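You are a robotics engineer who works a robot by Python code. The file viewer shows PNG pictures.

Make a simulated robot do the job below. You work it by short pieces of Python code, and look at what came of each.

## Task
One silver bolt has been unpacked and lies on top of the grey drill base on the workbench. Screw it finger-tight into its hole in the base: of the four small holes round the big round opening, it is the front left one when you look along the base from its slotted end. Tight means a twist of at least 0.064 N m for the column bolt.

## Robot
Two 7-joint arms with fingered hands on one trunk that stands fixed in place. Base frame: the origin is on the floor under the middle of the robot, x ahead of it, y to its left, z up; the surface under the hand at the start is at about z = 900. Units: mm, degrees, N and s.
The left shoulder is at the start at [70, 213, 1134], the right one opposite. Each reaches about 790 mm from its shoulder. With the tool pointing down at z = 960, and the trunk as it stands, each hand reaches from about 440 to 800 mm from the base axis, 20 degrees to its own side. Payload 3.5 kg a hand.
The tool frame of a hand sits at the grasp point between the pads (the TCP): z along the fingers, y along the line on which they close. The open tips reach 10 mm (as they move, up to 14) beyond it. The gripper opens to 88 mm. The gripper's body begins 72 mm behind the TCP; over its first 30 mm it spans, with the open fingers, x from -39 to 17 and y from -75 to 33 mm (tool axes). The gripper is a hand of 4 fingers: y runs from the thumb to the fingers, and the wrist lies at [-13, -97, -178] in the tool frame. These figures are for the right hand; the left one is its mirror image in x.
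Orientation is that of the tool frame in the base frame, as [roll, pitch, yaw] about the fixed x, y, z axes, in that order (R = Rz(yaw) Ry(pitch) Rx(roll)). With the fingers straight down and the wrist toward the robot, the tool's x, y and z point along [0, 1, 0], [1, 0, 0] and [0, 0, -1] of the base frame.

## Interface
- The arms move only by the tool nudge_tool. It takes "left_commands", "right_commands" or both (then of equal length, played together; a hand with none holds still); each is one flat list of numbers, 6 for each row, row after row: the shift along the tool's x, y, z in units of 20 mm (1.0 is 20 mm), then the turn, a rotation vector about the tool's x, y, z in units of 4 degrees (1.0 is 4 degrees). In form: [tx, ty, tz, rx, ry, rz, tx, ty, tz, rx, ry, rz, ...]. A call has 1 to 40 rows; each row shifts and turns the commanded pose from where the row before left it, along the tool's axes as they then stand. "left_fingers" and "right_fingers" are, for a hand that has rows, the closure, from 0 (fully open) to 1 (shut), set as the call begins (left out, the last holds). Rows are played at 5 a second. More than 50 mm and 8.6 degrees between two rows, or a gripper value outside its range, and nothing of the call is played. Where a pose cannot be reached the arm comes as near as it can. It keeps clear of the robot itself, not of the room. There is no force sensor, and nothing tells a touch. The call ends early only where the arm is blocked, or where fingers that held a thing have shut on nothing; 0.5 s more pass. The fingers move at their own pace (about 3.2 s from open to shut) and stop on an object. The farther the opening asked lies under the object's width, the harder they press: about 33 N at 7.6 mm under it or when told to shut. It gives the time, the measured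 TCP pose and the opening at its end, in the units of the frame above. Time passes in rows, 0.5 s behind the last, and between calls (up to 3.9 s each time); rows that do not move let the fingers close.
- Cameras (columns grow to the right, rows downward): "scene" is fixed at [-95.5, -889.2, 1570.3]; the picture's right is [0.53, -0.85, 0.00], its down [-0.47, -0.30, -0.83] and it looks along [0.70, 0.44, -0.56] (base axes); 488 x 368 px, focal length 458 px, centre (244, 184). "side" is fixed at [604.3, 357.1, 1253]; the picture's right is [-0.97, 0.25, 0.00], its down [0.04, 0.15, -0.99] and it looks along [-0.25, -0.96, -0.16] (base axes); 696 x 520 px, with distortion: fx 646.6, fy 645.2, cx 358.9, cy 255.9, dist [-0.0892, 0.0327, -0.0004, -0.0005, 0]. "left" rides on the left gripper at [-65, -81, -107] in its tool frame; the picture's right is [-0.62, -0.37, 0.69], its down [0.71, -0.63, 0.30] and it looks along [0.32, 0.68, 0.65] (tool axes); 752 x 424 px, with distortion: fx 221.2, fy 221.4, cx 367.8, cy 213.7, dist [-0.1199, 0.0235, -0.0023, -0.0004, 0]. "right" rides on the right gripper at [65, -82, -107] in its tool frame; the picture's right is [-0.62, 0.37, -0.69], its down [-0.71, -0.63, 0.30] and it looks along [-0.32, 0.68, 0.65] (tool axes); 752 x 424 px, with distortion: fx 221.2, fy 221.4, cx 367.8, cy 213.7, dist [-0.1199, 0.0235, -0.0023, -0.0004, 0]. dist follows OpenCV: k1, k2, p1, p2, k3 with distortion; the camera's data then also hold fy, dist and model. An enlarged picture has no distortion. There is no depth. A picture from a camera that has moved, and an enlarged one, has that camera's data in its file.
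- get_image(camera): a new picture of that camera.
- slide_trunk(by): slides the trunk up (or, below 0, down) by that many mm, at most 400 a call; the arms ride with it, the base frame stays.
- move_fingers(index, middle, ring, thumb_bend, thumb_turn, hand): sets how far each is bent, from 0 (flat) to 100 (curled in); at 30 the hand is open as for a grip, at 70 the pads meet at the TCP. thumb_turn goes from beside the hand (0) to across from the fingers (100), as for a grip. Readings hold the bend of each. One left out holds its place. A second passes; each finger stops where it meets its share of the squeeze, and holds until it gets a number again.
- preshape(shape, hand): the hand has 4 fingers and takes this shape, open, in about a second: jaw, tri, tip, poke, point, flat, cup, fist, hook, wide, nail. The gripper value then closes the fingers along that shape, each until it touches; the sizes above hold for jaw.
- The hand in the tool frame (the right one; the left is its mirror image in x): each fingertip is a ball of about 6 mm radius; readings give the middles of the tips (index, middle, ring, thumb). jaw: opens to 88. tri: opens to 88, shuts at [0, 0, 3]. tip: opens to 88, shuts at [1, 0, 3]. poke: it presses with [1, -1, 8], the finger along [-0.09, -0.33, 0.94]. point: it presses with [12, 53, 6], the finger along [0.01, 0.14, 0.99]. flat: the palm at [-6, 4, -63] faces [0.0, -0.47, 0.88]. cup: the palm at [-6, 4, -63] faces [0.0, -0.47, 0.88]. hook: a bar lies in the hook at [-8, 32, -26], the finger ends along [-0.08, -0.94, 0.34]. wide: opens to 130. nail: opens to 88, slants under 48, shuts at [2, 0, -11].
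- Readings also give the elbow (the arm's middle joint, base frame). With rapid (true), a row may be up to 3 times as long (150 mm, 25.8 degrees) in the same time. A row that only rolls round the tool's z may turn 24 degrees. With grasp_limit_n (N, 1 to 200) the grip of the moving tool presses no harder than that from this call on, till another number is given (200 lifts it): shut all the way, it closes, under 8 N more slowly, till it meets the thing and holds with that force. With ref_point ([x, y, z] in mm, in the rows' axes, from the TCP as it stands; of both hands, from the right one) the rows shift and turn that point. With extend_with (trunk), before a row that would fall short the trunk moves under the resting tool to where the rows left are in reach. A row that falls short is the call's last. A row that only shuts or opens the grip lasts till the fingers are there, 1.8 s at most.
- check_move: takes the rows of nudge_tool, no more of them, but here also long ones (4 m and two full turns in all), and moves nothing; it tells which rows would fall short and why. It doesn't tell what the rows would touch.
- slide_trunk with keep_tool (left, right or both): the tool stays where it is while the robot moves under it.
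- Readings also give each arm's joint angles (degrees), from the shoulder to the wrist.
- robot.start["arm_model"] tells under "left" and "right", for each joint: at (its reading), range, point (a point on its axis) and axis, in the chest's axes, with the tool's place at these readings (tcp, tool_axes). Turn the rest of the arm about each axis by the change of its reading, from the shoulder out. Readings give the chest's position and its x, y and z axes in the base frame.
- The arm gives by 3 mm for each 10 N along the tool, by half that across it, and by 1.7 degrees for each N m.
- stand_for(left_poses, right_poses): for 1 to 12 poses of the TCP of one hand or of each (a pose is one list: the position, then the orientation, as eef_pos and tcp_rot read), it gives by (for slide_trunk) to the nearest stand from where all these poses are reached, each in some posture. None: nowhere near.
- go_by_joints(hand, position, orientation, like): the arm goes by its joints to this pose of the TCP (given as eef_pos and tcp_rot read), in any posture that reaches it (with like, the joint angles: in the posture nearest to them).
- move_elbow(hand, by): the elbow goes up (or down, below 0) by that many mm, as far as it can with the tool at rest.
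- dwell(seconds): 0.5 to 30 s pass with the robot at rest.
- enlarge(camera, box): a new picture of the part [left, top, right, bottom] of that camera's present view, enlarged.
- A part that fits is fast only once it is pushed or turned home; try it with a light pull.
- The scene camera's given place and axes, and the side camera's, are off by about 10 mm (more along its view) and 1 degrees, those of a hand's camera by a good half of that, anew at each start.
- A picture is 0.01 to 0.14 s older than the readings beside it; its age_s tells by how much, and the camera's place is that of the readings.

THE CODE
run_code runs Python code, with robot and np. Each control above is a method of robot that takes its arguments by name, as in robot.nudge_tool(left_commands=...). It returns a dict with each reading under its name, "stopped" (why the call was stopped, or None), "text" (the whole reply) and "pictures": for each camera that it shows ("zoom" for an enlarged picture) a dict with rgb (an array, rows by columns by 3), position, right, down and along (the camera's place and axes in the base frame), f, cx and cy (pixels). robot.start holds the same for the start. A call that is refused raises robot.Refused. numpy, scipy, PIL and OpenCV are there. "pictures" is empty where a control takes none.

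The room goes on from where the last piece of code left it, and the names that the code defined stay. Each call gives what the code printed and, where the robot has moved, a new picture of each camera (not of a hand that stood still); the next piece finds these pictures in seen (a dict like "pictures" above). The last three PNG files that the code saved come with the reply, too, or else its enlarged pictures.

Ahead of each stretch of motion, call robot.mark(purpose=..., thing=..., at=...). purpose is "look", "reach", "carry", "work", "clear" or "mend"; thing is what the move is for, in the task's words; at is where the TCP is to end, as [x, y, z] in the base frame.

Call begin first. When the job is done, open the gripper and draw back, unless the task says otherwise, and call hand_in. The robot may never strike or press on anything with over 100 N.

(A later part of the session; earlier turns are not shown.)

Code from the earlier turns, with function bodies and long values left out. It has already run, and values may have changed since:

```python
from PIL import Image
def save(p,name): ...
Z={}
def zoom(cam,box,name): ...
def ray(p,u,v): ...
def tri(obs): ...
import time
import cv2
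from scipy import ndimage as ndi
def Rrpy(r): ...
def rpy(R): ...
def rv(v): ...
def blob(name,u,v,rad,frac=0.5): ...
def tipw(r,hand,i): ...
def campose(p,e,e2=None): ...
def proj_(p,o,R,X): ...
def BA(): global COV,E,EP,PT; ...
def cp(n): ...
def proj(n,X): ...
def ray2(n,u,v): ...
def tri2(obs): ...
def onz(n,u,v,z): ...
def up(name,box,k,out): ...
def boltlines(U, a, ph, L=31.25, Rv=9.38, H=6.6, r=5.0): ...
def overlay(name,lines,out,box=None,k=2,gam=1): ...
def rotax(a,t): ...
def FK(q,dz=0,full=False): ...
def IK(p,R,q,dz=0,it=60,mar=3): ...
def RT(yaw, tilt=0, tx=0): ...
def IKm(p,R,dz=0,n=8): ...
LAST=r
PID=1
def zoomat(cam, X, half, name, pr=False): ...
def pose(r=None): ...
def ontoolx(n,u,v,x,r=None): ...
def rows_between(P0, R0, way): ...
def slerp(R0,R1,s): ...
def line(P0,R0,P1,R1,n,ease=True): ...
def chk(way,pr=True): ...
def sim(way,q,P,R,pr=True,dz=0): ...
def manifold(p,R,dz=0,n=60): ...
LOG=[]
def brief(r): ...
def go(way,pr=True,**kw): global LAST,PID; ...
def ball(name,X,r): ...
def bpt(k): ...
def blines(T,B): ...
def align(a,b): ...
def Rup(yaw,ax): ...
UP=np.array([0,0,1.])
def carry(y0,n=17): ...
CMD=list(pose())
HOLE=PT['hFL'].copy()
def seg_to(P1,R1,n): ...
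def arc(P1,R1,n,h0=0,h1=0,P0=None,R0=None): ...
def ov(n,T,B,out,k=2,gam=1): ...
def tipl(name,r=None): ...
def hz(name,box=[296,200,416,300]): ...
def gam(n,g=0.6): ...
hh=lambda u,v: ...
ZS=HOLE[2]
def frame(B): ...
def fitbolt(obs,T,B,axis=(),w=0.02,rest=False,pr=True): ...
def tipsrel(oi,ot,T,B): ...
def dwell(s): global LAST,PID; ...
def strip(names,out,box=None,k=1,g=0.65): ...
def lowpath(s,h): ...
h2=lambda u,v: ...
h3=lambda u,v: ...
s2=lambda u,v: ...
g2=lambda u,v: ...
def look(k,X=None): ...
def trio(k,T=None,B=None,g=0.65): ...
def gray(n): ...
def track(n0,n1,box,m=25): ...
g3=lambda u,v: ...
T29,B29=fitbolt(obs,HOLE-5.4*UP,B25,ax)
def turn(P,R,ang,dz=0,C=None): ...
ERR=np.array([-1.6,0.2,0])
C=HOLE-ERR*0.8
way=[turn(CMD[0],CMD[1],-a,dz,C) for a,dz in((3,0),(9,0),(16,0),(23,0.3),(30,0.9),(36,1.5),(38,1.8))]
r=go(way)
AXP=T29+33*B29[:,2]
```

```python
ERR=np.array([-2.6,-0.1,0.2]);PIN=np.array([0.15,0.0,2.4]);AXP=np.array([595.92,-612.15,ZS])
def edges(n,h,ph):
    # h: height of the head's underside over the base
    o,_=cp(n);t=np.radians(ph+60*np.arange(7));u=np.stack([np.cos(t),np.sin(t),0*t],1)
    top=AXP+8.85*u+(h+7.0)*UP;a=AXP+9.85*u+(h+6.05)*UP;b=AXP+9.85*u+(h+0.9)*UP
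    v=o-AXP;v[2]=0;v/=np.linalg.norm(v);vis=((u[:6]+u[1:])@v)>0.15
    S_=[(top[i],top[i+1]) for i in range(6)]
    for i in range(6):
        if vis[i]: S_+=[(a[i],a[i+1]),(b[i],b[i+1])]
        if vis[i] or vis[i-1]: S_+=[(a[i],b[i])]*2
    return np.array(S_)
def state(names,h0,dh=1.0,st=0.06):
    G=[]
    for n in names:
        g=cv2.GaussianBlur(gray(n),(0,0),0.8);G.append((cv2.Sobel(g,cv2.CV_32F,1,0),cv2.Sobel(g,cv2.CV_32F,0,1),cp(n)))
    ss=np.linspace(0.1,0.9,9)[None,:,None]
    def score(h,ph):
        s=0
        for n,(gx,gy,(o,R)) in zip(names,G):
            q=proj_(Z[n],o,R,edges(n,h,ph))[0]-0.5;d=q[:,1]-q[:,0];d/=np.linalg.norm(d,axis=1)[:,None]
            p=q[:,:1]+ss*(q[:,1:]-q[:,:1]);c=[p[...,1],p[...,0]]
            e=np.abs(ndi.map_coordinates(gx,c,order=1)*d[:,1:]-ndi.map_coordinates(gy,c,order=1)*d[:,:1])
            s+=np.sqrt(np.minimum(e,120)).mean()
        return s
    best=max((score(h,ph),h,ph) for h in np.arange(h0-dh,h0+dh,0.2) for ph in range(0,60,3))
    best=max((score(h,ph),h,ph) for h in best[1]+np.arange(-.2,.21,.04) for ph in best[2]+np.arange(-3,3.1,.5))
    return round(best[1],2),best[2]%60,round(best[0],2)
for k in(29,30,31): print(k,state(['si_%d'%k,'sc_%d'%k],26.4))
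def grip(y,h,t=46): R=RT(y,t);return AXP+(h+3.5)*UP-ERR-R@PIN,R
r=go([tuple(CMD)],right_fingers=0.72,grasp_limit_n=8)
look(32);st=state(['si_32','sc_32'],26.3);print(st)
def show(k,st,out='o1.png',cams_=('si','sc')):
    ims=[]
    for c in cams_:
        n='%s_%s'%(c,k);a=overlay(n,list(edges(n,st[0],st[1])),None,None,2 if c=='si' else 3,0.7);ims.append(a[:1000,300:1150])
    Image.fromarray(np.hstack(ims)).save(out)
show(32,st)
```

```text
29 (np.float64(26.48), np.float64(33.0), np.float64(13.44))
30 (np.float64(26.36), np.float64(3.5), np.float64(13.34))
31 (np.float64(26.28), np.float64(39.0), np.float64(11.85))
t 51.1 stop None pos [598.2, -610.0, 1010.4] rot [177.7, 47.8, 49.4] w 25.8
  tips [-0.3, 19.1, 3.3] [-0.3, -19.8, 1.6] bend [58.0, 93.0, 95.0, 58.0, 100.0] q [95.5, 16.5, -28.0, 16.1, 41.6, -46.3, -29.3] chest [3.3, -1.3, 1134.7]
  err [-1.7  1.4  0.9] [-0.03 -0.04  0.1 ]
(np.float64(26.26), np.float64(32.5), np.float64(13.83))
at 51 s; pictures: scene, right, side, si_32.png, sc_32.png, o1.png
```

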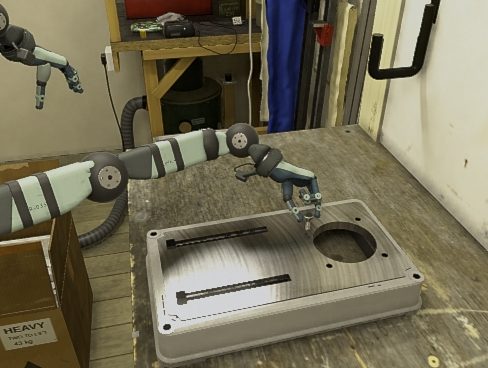

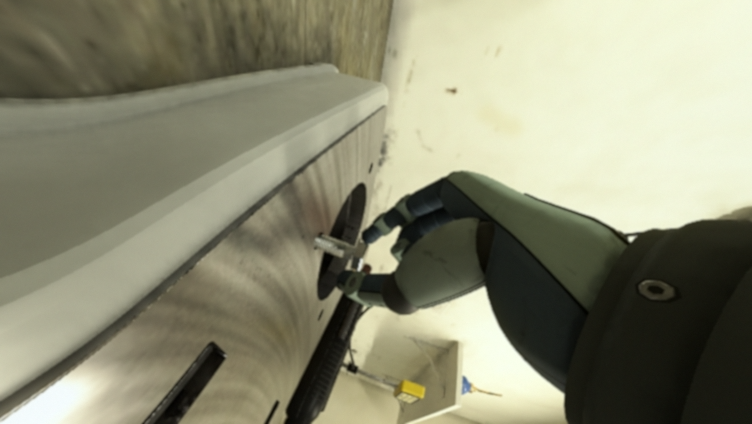

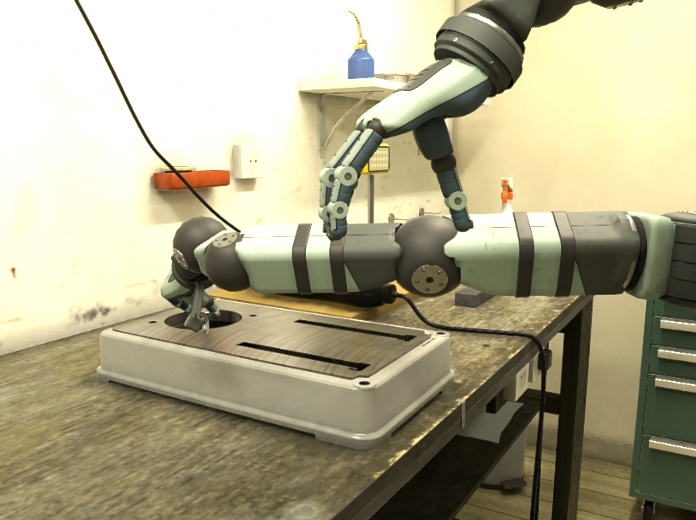

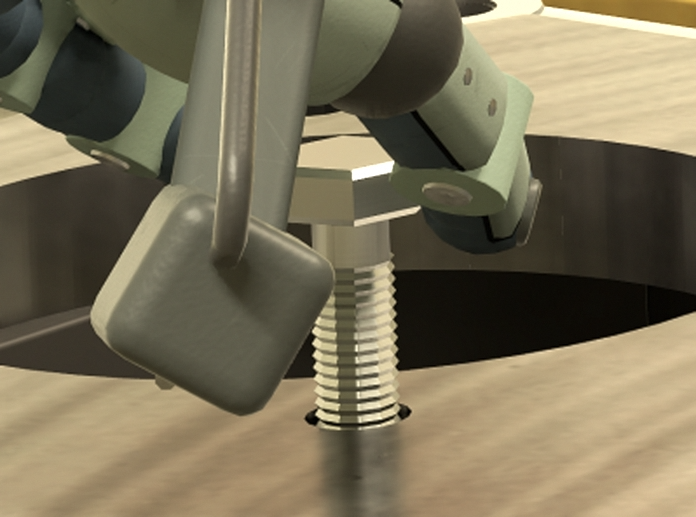

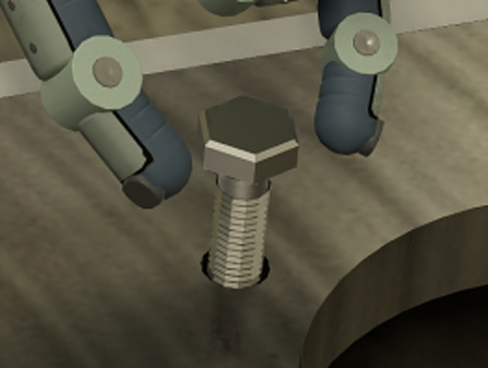

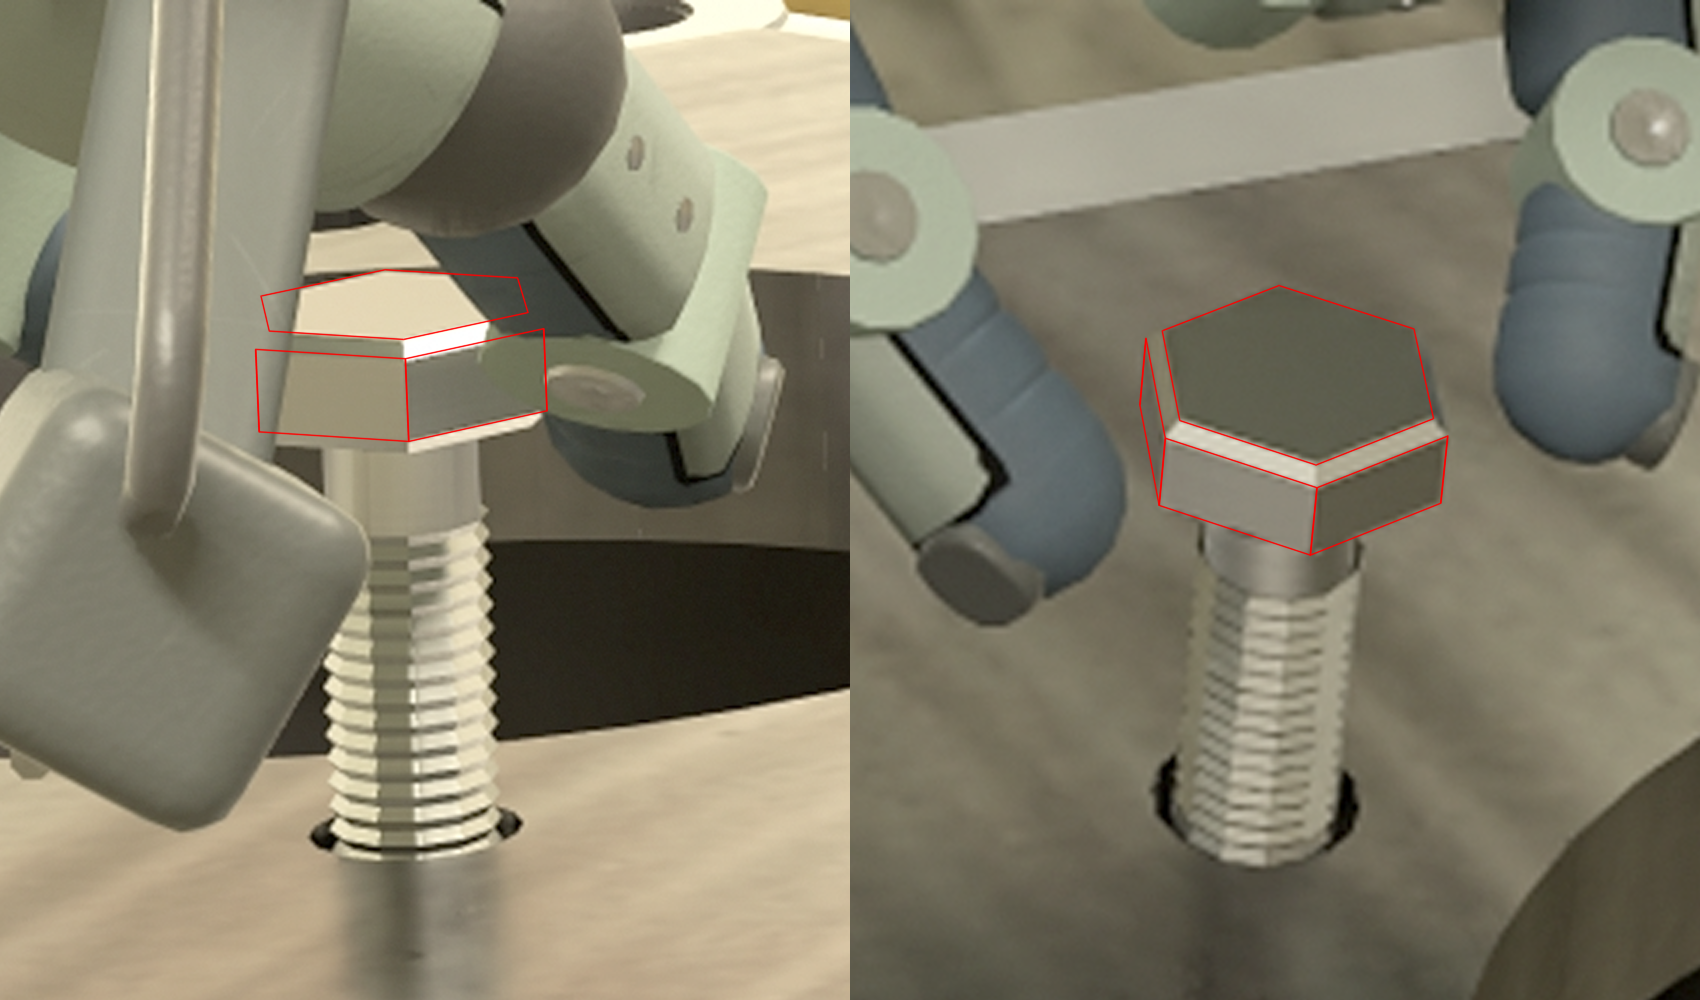

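```python
H=26.26;K=33;Y=51
def meas(h0,dh=0.8):
    global K
    K+=1;X=HOLE+max(8,min(20,h0))*UP;zoomat('side',X,28,'si_%d'%K);zoomat('scene',X,22,'sc_%d'%K)
    return state(['si_%d'%K,'sc_%d'%K],h0,dh)
def stroke():
    global H,Y
    ys=list(np.linspace(Y+2,124,10))
    r=go([grip(y,H) for y in ys],pr=False,right_fingers=0.72)
    if r['stopped']: return False
    ys=[123.5,122]+list(np.linspace(122,56,9)[1:])
    r=go([grip(y,H-(124-y)/240) for y in ys],pr=False,right_fingers=1.0);Y=56
    st=meas(H-0.25);print(r['time'],st,r['right_gripper_width'],r['right_joint angles'],(pose()[0]-CMD[0]).round(1));H=st[0]
    return st if not r['stopped'] else False
t0=time.time()
for i in range(2):
    st=stroke()
    if not st: break
print(time.time()-t0)
show(K,st)
```

```text
57.3 (np.float64(26.13), np.float64(33.5), np.float64(9.04)) 11.8 [103.8, 18.2, -9.1, 26.3, 49.3, -29.2, -44.2] [-1.3 -0.6 -0.1]
62.2 (np.float64(25.88), np.float64(29.0), np.float64(8.89)) 11.9 [102.1, 18.5, -7.4, 22.4, 51.2, -30.1, -47.0] [-1.1  1.2  0.5]
19.073184490203857
at 62 s; pictures: scene, right, side, si_35.png, sc_35.png, o1.png
```

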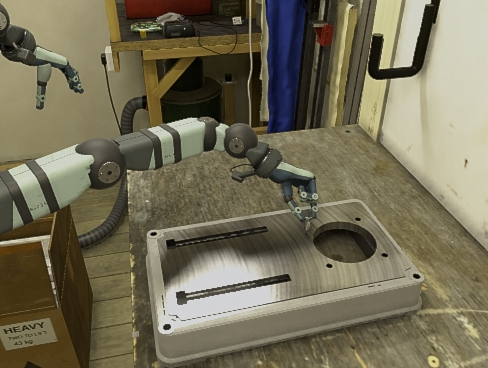

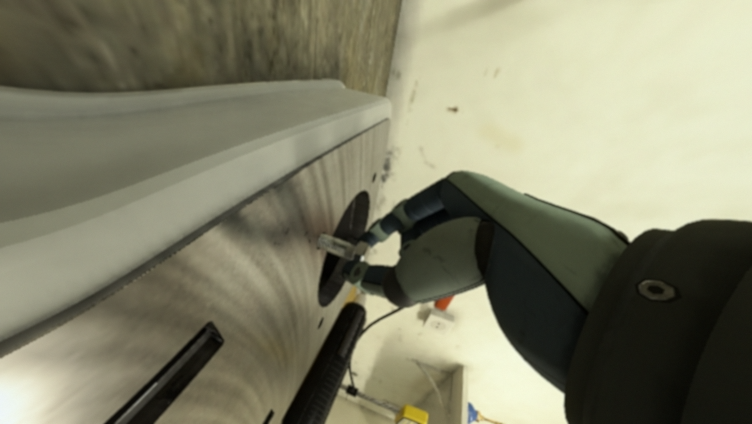

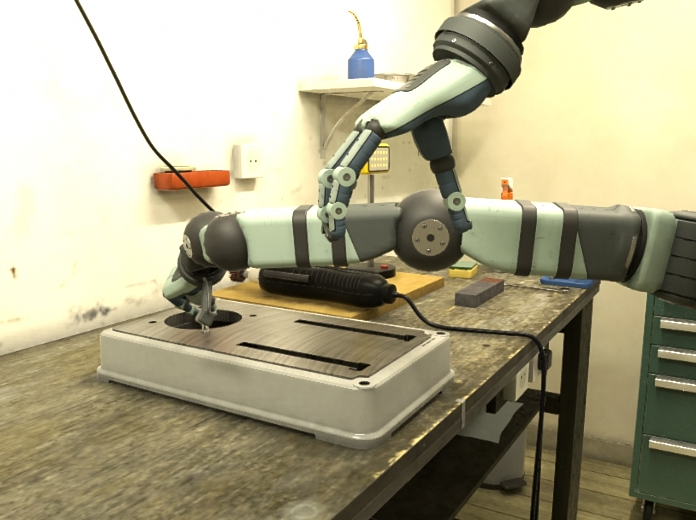

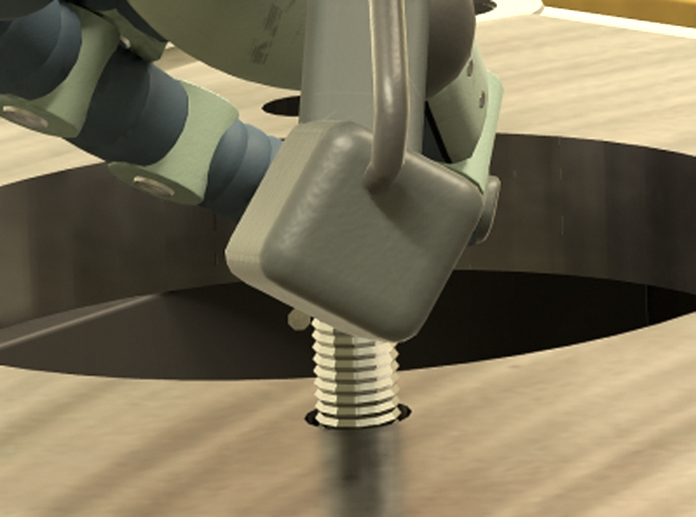

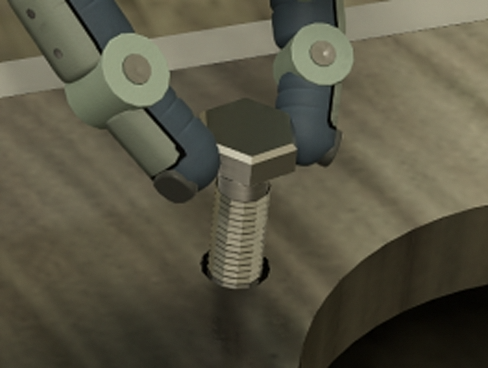

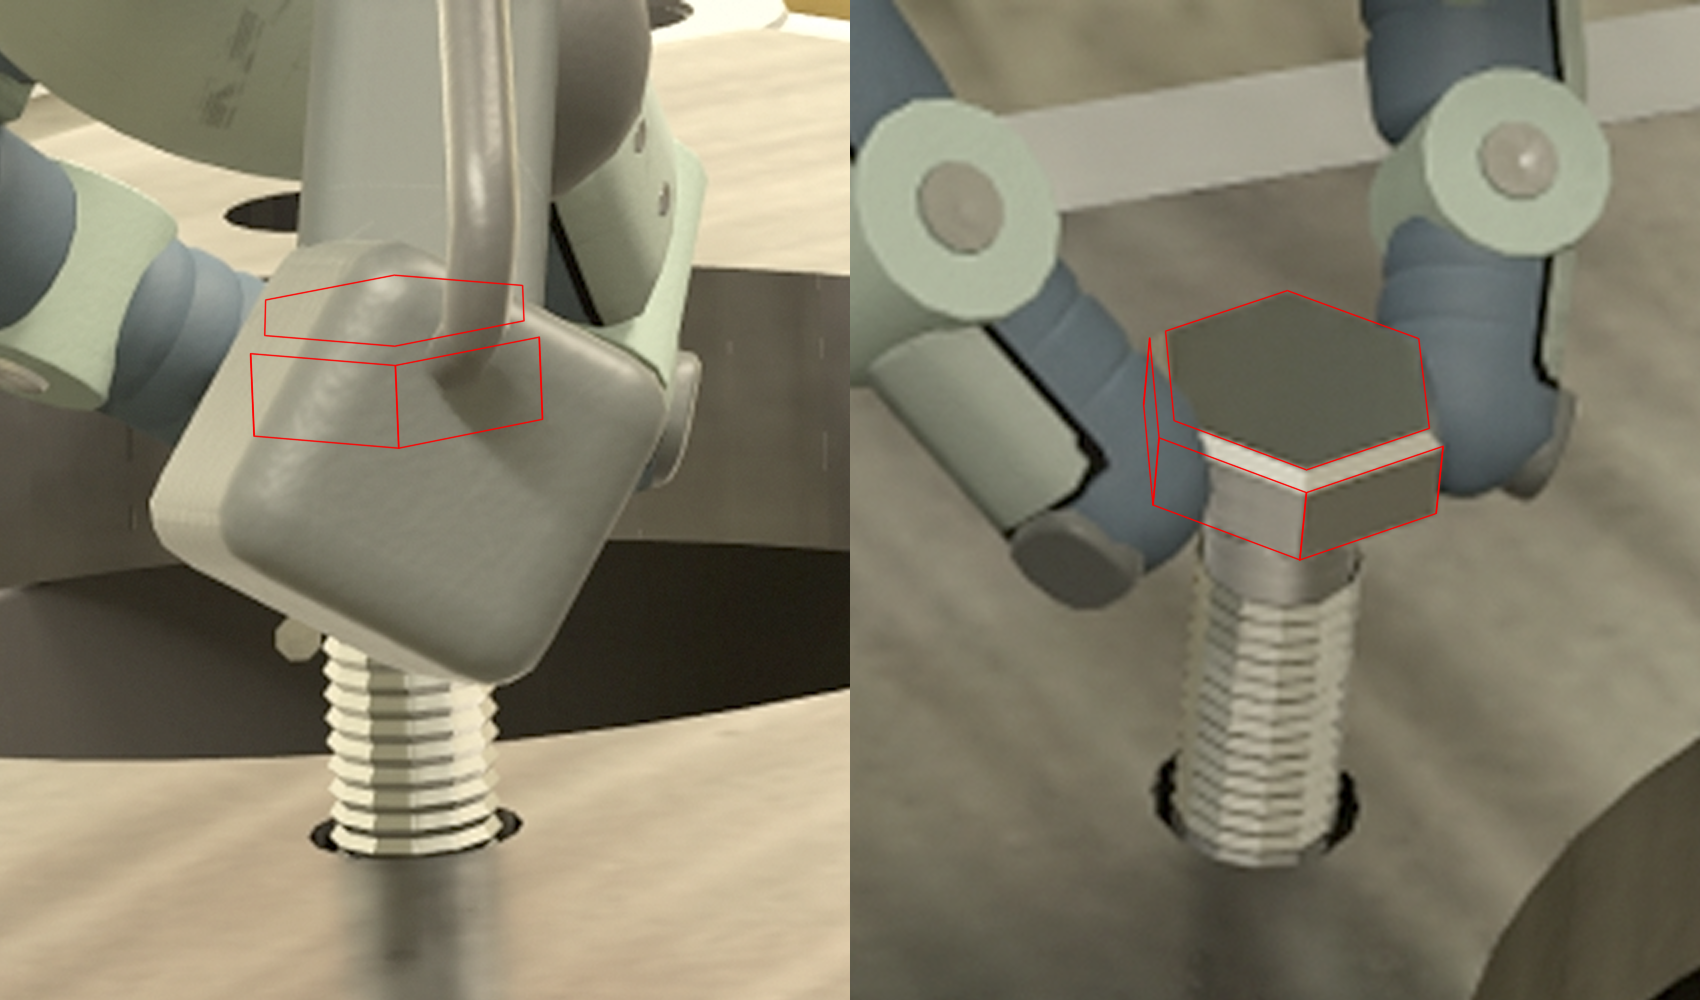

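```python
for i in range(3):
    st=stroke()
    if not st: break
show(K,st)
```

```text
67.4 (np.float64(25.59), np.float64(31.0), np.float64(9.49)) 15.9 [102.8, 18.6, -5.2, 23.7, 52.3, -27.5, -47.7] [-0.4  2.7  0.9]
73.9 (np.float64(25.46), np.float64(29.0), np.float64(9.3)) 12.8 [100.3, 19.0, -3.0, 18.2, 54.3, -28.1, -51.7] [-2.1  1.2  0. ]
79.6 (np.float64(25.21), np.float64(30.0), np.float64(9.03)) 12.1 [100.7, 19.2, -2.5, 18.8, 54.0, -27.6, -51.3] [-1.   0.5  0. ]
at 80 s; pictures: scene, side, si_38.png, sc_38.png, o1.png
```

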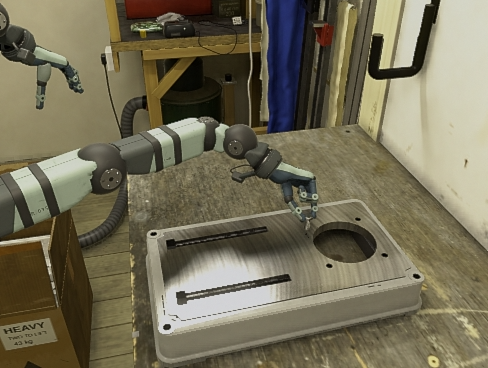

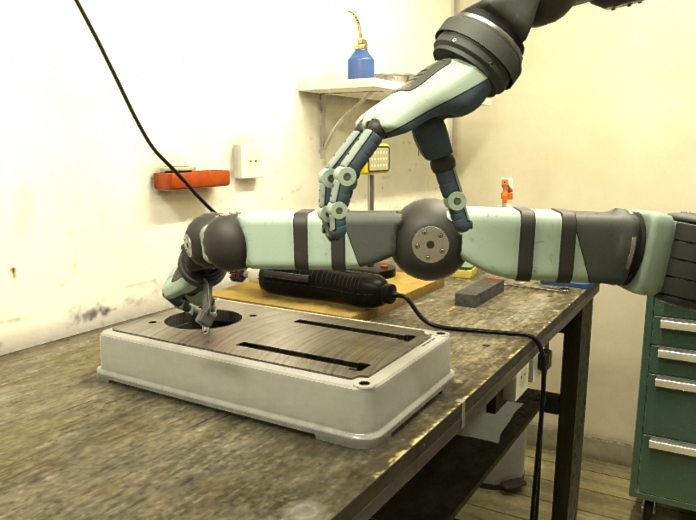

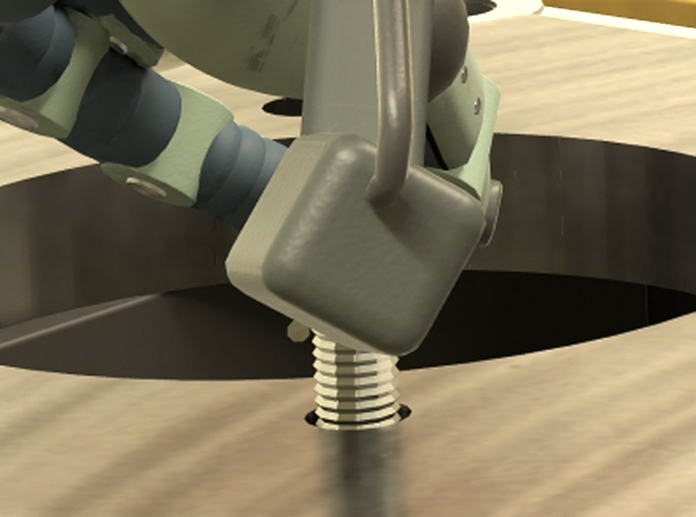

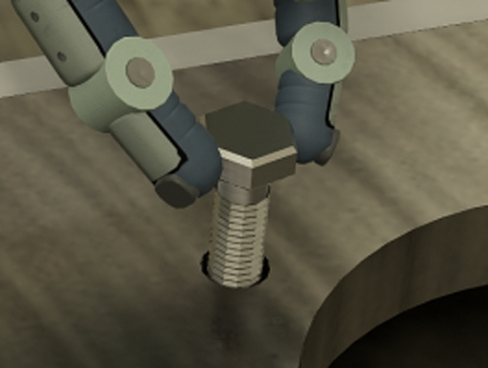

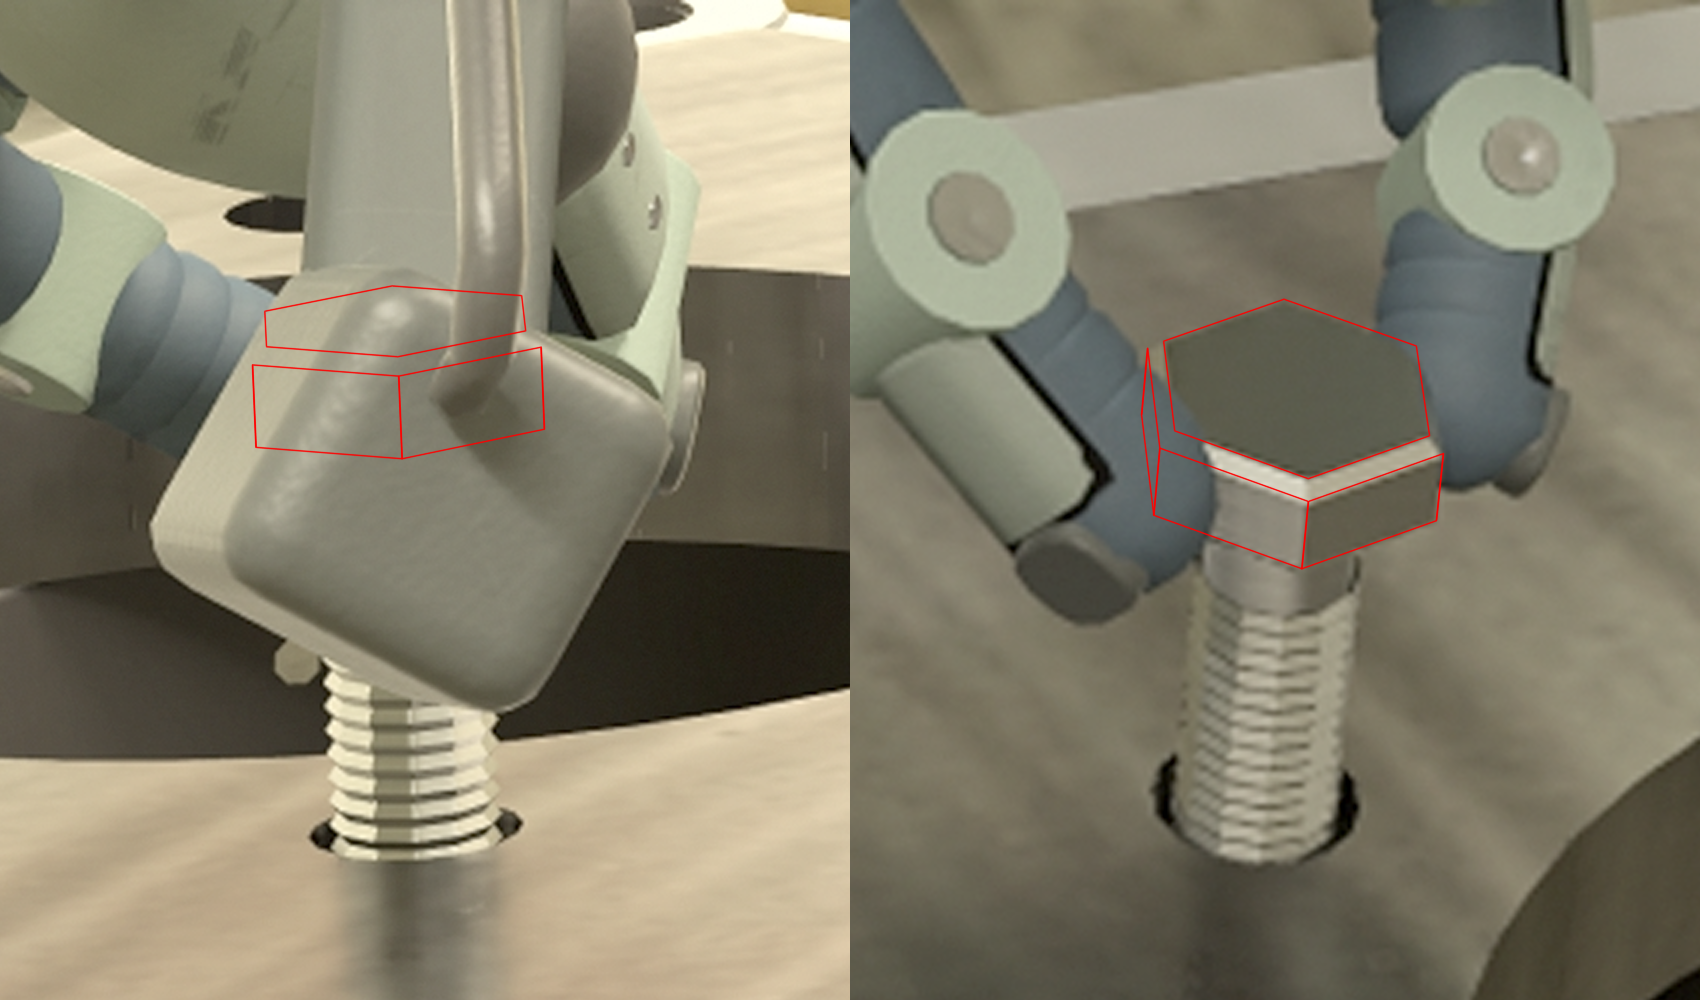

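```python
RO=RT(55,0)@rv([8,0,0]);print(RO.round(2))
IDX=np.array([0.5,50.3,2.8])
def orb(az,rad,z): return AXP+rad*np.array([np.cos(np.radians(az)),np.sin(np.radians(az)),0])+z*UP-ERR-RO@IDX,RO
P1,_=orb(-35,21,H+3.7)
way=[];n=14
for k in range(1,n+1):
    u=k/n;sr=np.clip((k-1)/10,0,1);sr=0.5*sr+0.5*(3*sr*sr-2*sr**3);sp=np.clip((k-3)/11,0,1)
    R=slerp(CMD[1],RO,sr);Xa=CMD[0]+CMD[1]@PIN;Xb=P1+RO@PIN;way.append((Xa+(Xb-Xa)*sp-R@PIN,R))
c=chk(way+[orb(-35-a,11,H+3) for a in range(0,361,45)]+[orb(-35-a,11,7) for a in range(0,361,45)])
if 'every row' in c['text']:
    r=go(way,right_fingers=0.0);R40=r
    st=meas(H);print(st);H=st[0]
    overlay('si_%d'%K,tipl('si_%d'%K),'o1.png',None,2,0.8);overlay('sc_%d'%K,tipl('sc_%d'%K),'o2.png',None,3,0.7)
```

```text
[[ 0.57  0.81 -0.11]
 [ 0.82 -0.57  0.08]
 [ 0.   -0.14 -0.99]]
every row is in reach
t 85.7 stop None pos [573.0, -593.5, 1017.6] rot [-172.4, 0.3, 55.0] w 80.2
  tips [0.1, 48.1, 1.4] [0.6, -49.6, 1.4] bend [31.0, 93.0, 95.0, 35.0, 98.0] q [114.9, 38.4, 29.3, 20.9, 57.5, -37.9, -59.2] chest [3.4, -3.3, 1132.9]
  err [-2.   2.7  1.3] [-0.48 -0.16  0.  ]
(np.float64(24.93), np.float64(30.0), np.float64(17.02))
at 86 s; pictures: scene, right, side, sc_39.png, o1.png, o2.png
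```

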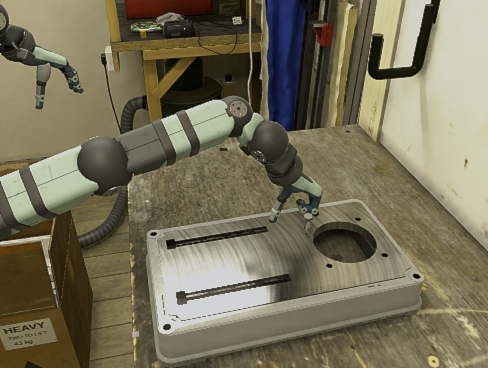

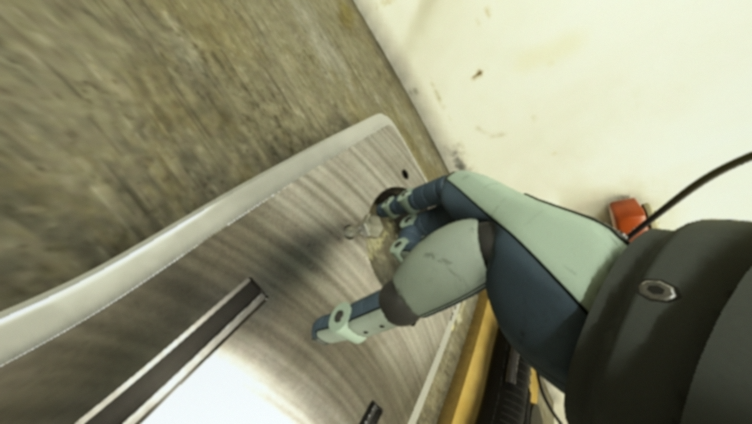

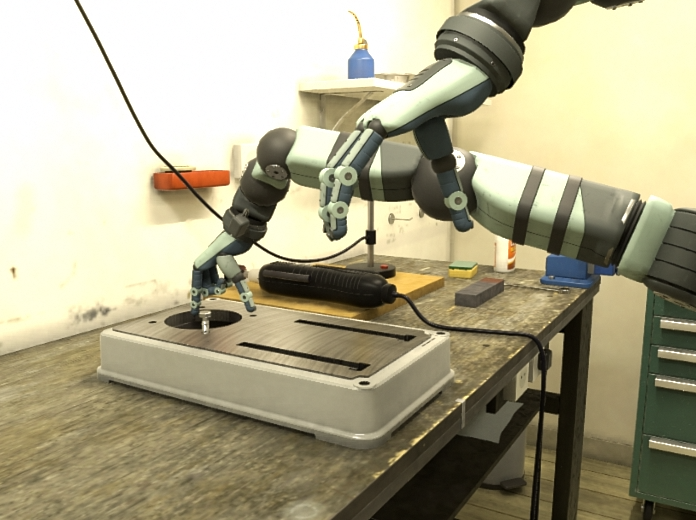

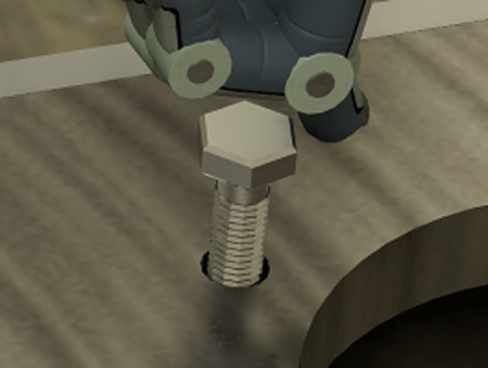

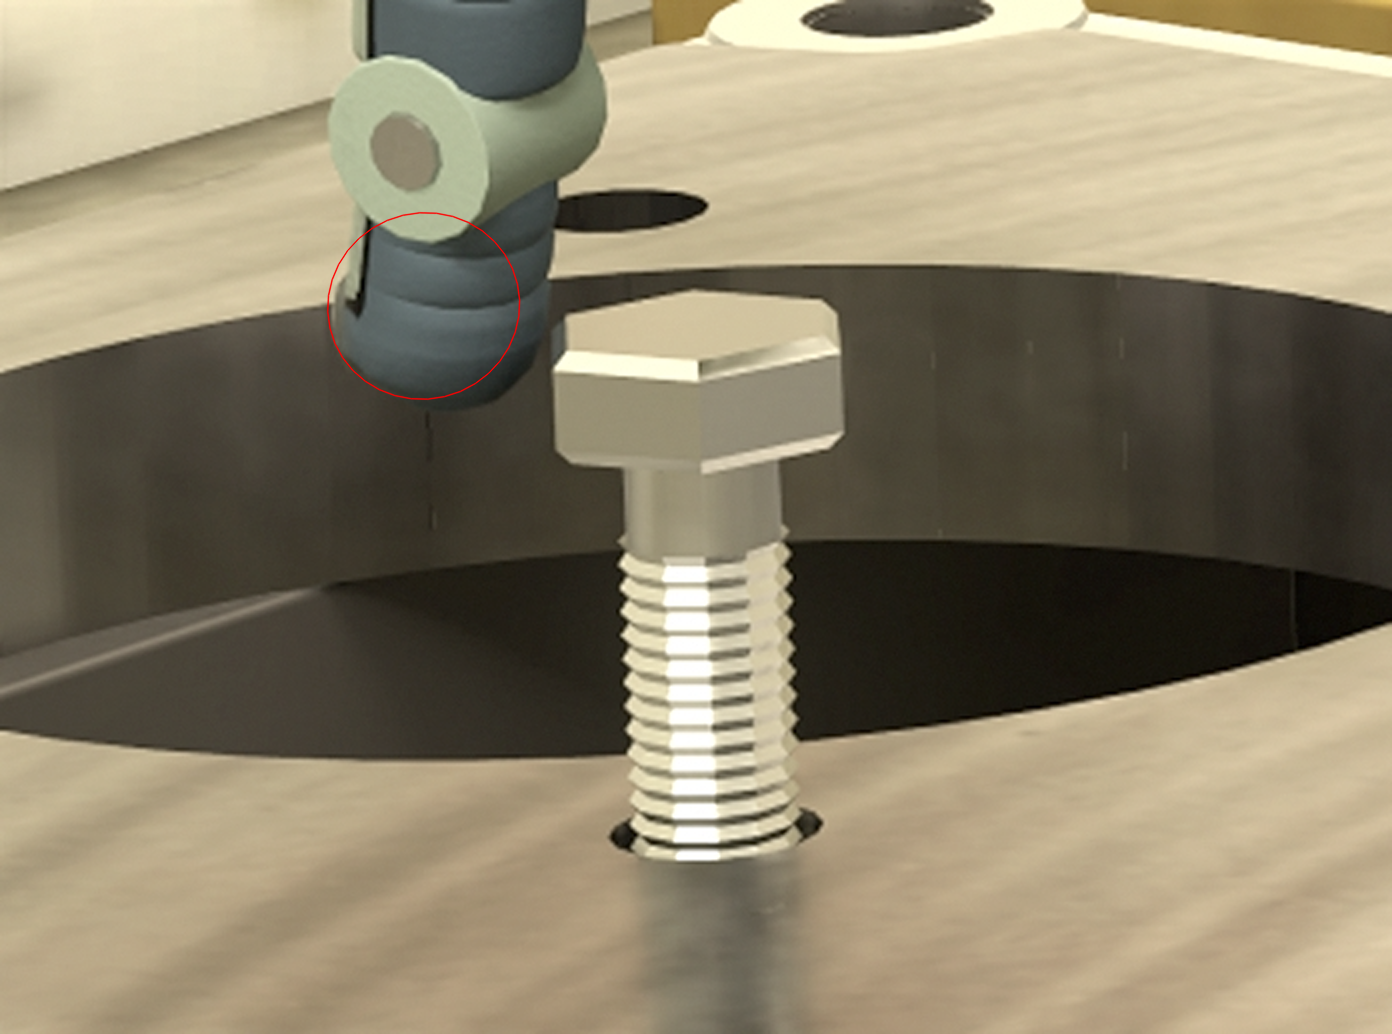

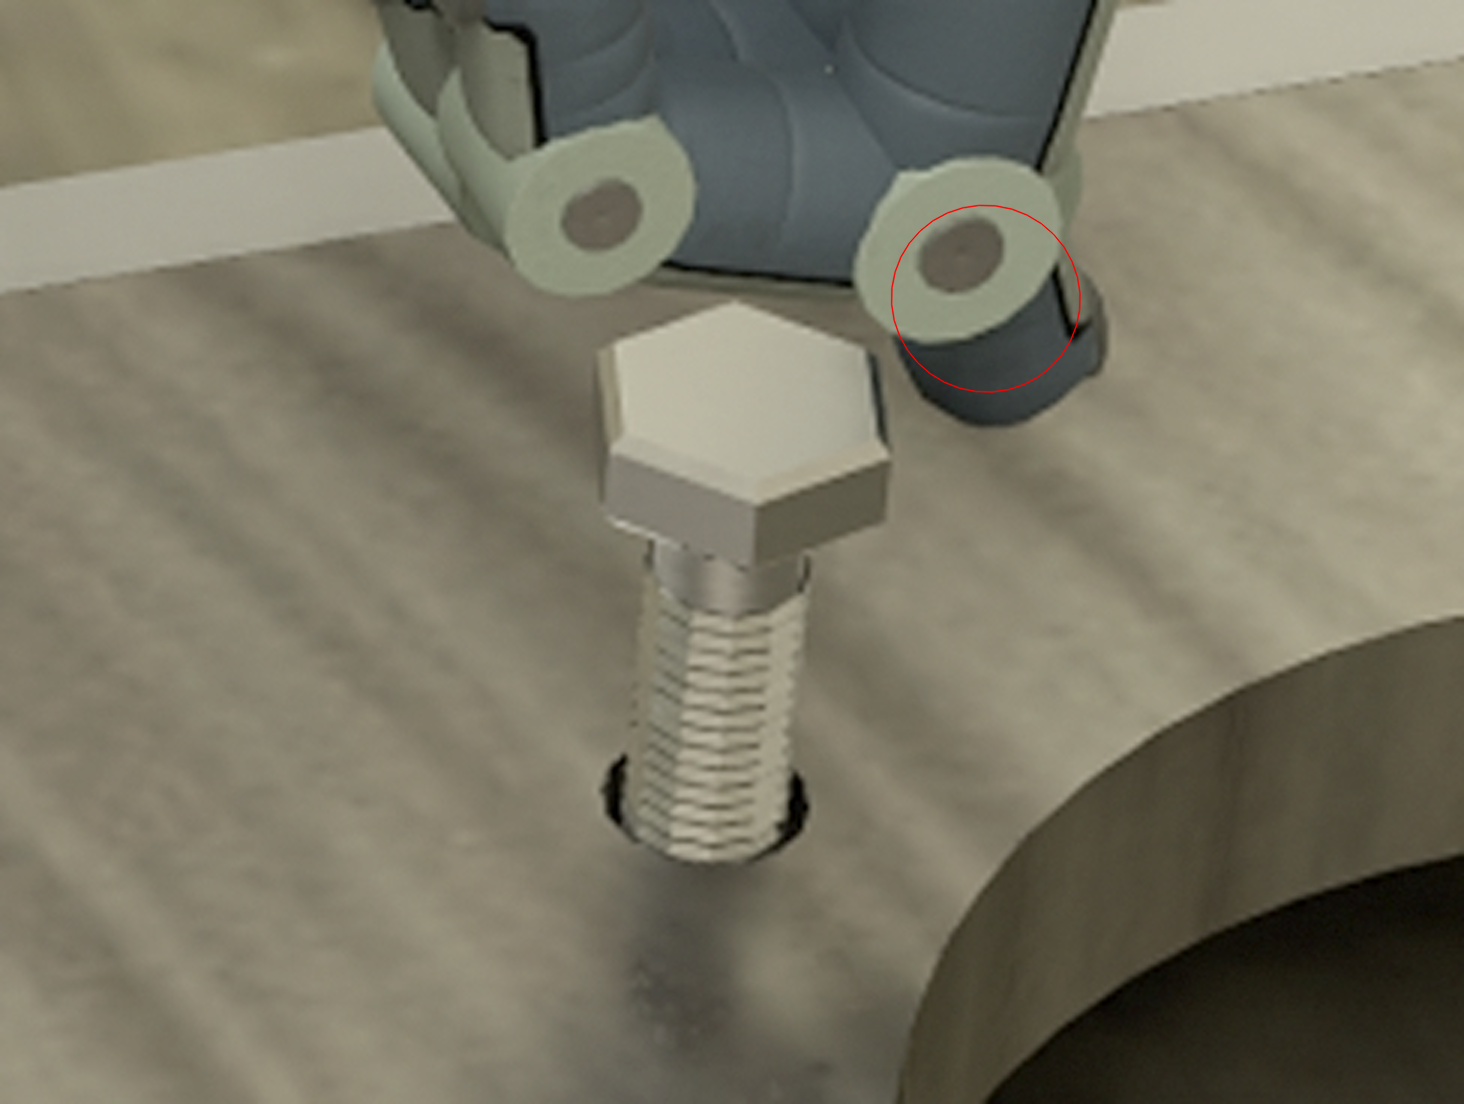

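```python
t=tri2([('si_39',224.5,156),('sc_39',331,110.5)]);print(t,t[0]-AXP,t[0]-CMD[0]-RO@[0.5,49.2,2.8])
q=np.array(LAST['right_joint angles']);print(LAST['right_elbow'],FK(q)[0])
for qq in manifold(FK(q)[0],RO): print(qq.round(0),FK(qq,0,True)[2][3].round(0))
```

```text
(array([ 610.4 , -622.01, 1008.97]), [0.1, 0.1]) [14.48      -9.86      31.1684426] [-4.42989481  1.46031129  2.30535219]
[296.6, -384.2, 1211.8] [ 569.89891778 -590.52225368 1022.04328275]
[116.  33. -52.  25. -53. -40.  46.] [ 288. -393. 1219.]
[124.  30. -39.  43. -28. -43.  20.] [ 287. -375. 1254.]
[106.  42. -37.   3. -55. -54.  50.] [ 274. -424. 1169.]
[127.  31. -30.  47. -13. -45.   7.] [ 281. -376. 1262.]
[129.  33. -20.  48.   2. -45.  -6.] [ 275. -382. 1264.]
[129.  36.  -9.  46.  17. -45. -18.] [ 272. -388. 1260.]
[127.  38.   3.  42.  32. -43. -32.] [ 274. -394. 1249.]
[105.  33.  21.   3.  55. -54. -58.] [ 321. -365. 1172.]
[114.  38.  26.  20.  56. -42. -57.] [ 301. -382. 1209.]
at 86 s; pictures: none, as the robot has not moved
```

```python
r=robot.move_elbow(hand='right',by=45);LAST=r;PID+=1;brief(r);print(r['right_elbow'],r['text'][-200:])
st=meas(H);print(st,K)
overlay('si_%d'%K,tipl('si_%d'%K),'o1.png',None,2,0.8);overlay('sc_%d'%K,tipl('sc_%d'%K),'o2.png',None,3,0.7)
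```

```text
t 89.4 stop None pos [572.4, -594.3, 1017.2] rot [-172.4, 0.3, 55.0] w 80.1
  tips [0.1, 48.1, 1.4] [0.6, -49.6, 1.4] bend [31.0, 93.0, 95.0, 35.0, 98.0] q [127.5, 38.8, 4.5, 43.0, 34.3, -40.5, -33.5] chest [3.2, -3.3, 1133.1]
[269.5, -397.7, 1251.5] .5]
right_elbow: [269.5, -397.7, 1251.5]
trunk travel left (down, up): [-697.0, 143.0]
chest position: [3.2, -3.3, 1133.1]
chest axes: [[1.0, 0.0, -0.0029], [0.0, 1.0, 0.0023], [0.0029, -0.0023, 1.0]]
(np.float64(24.97), np.float64(29.5), np.float64(17.03)) 40
at 90 s; pictures: scene, side, sc_40.png, o1.png, o2.png
```

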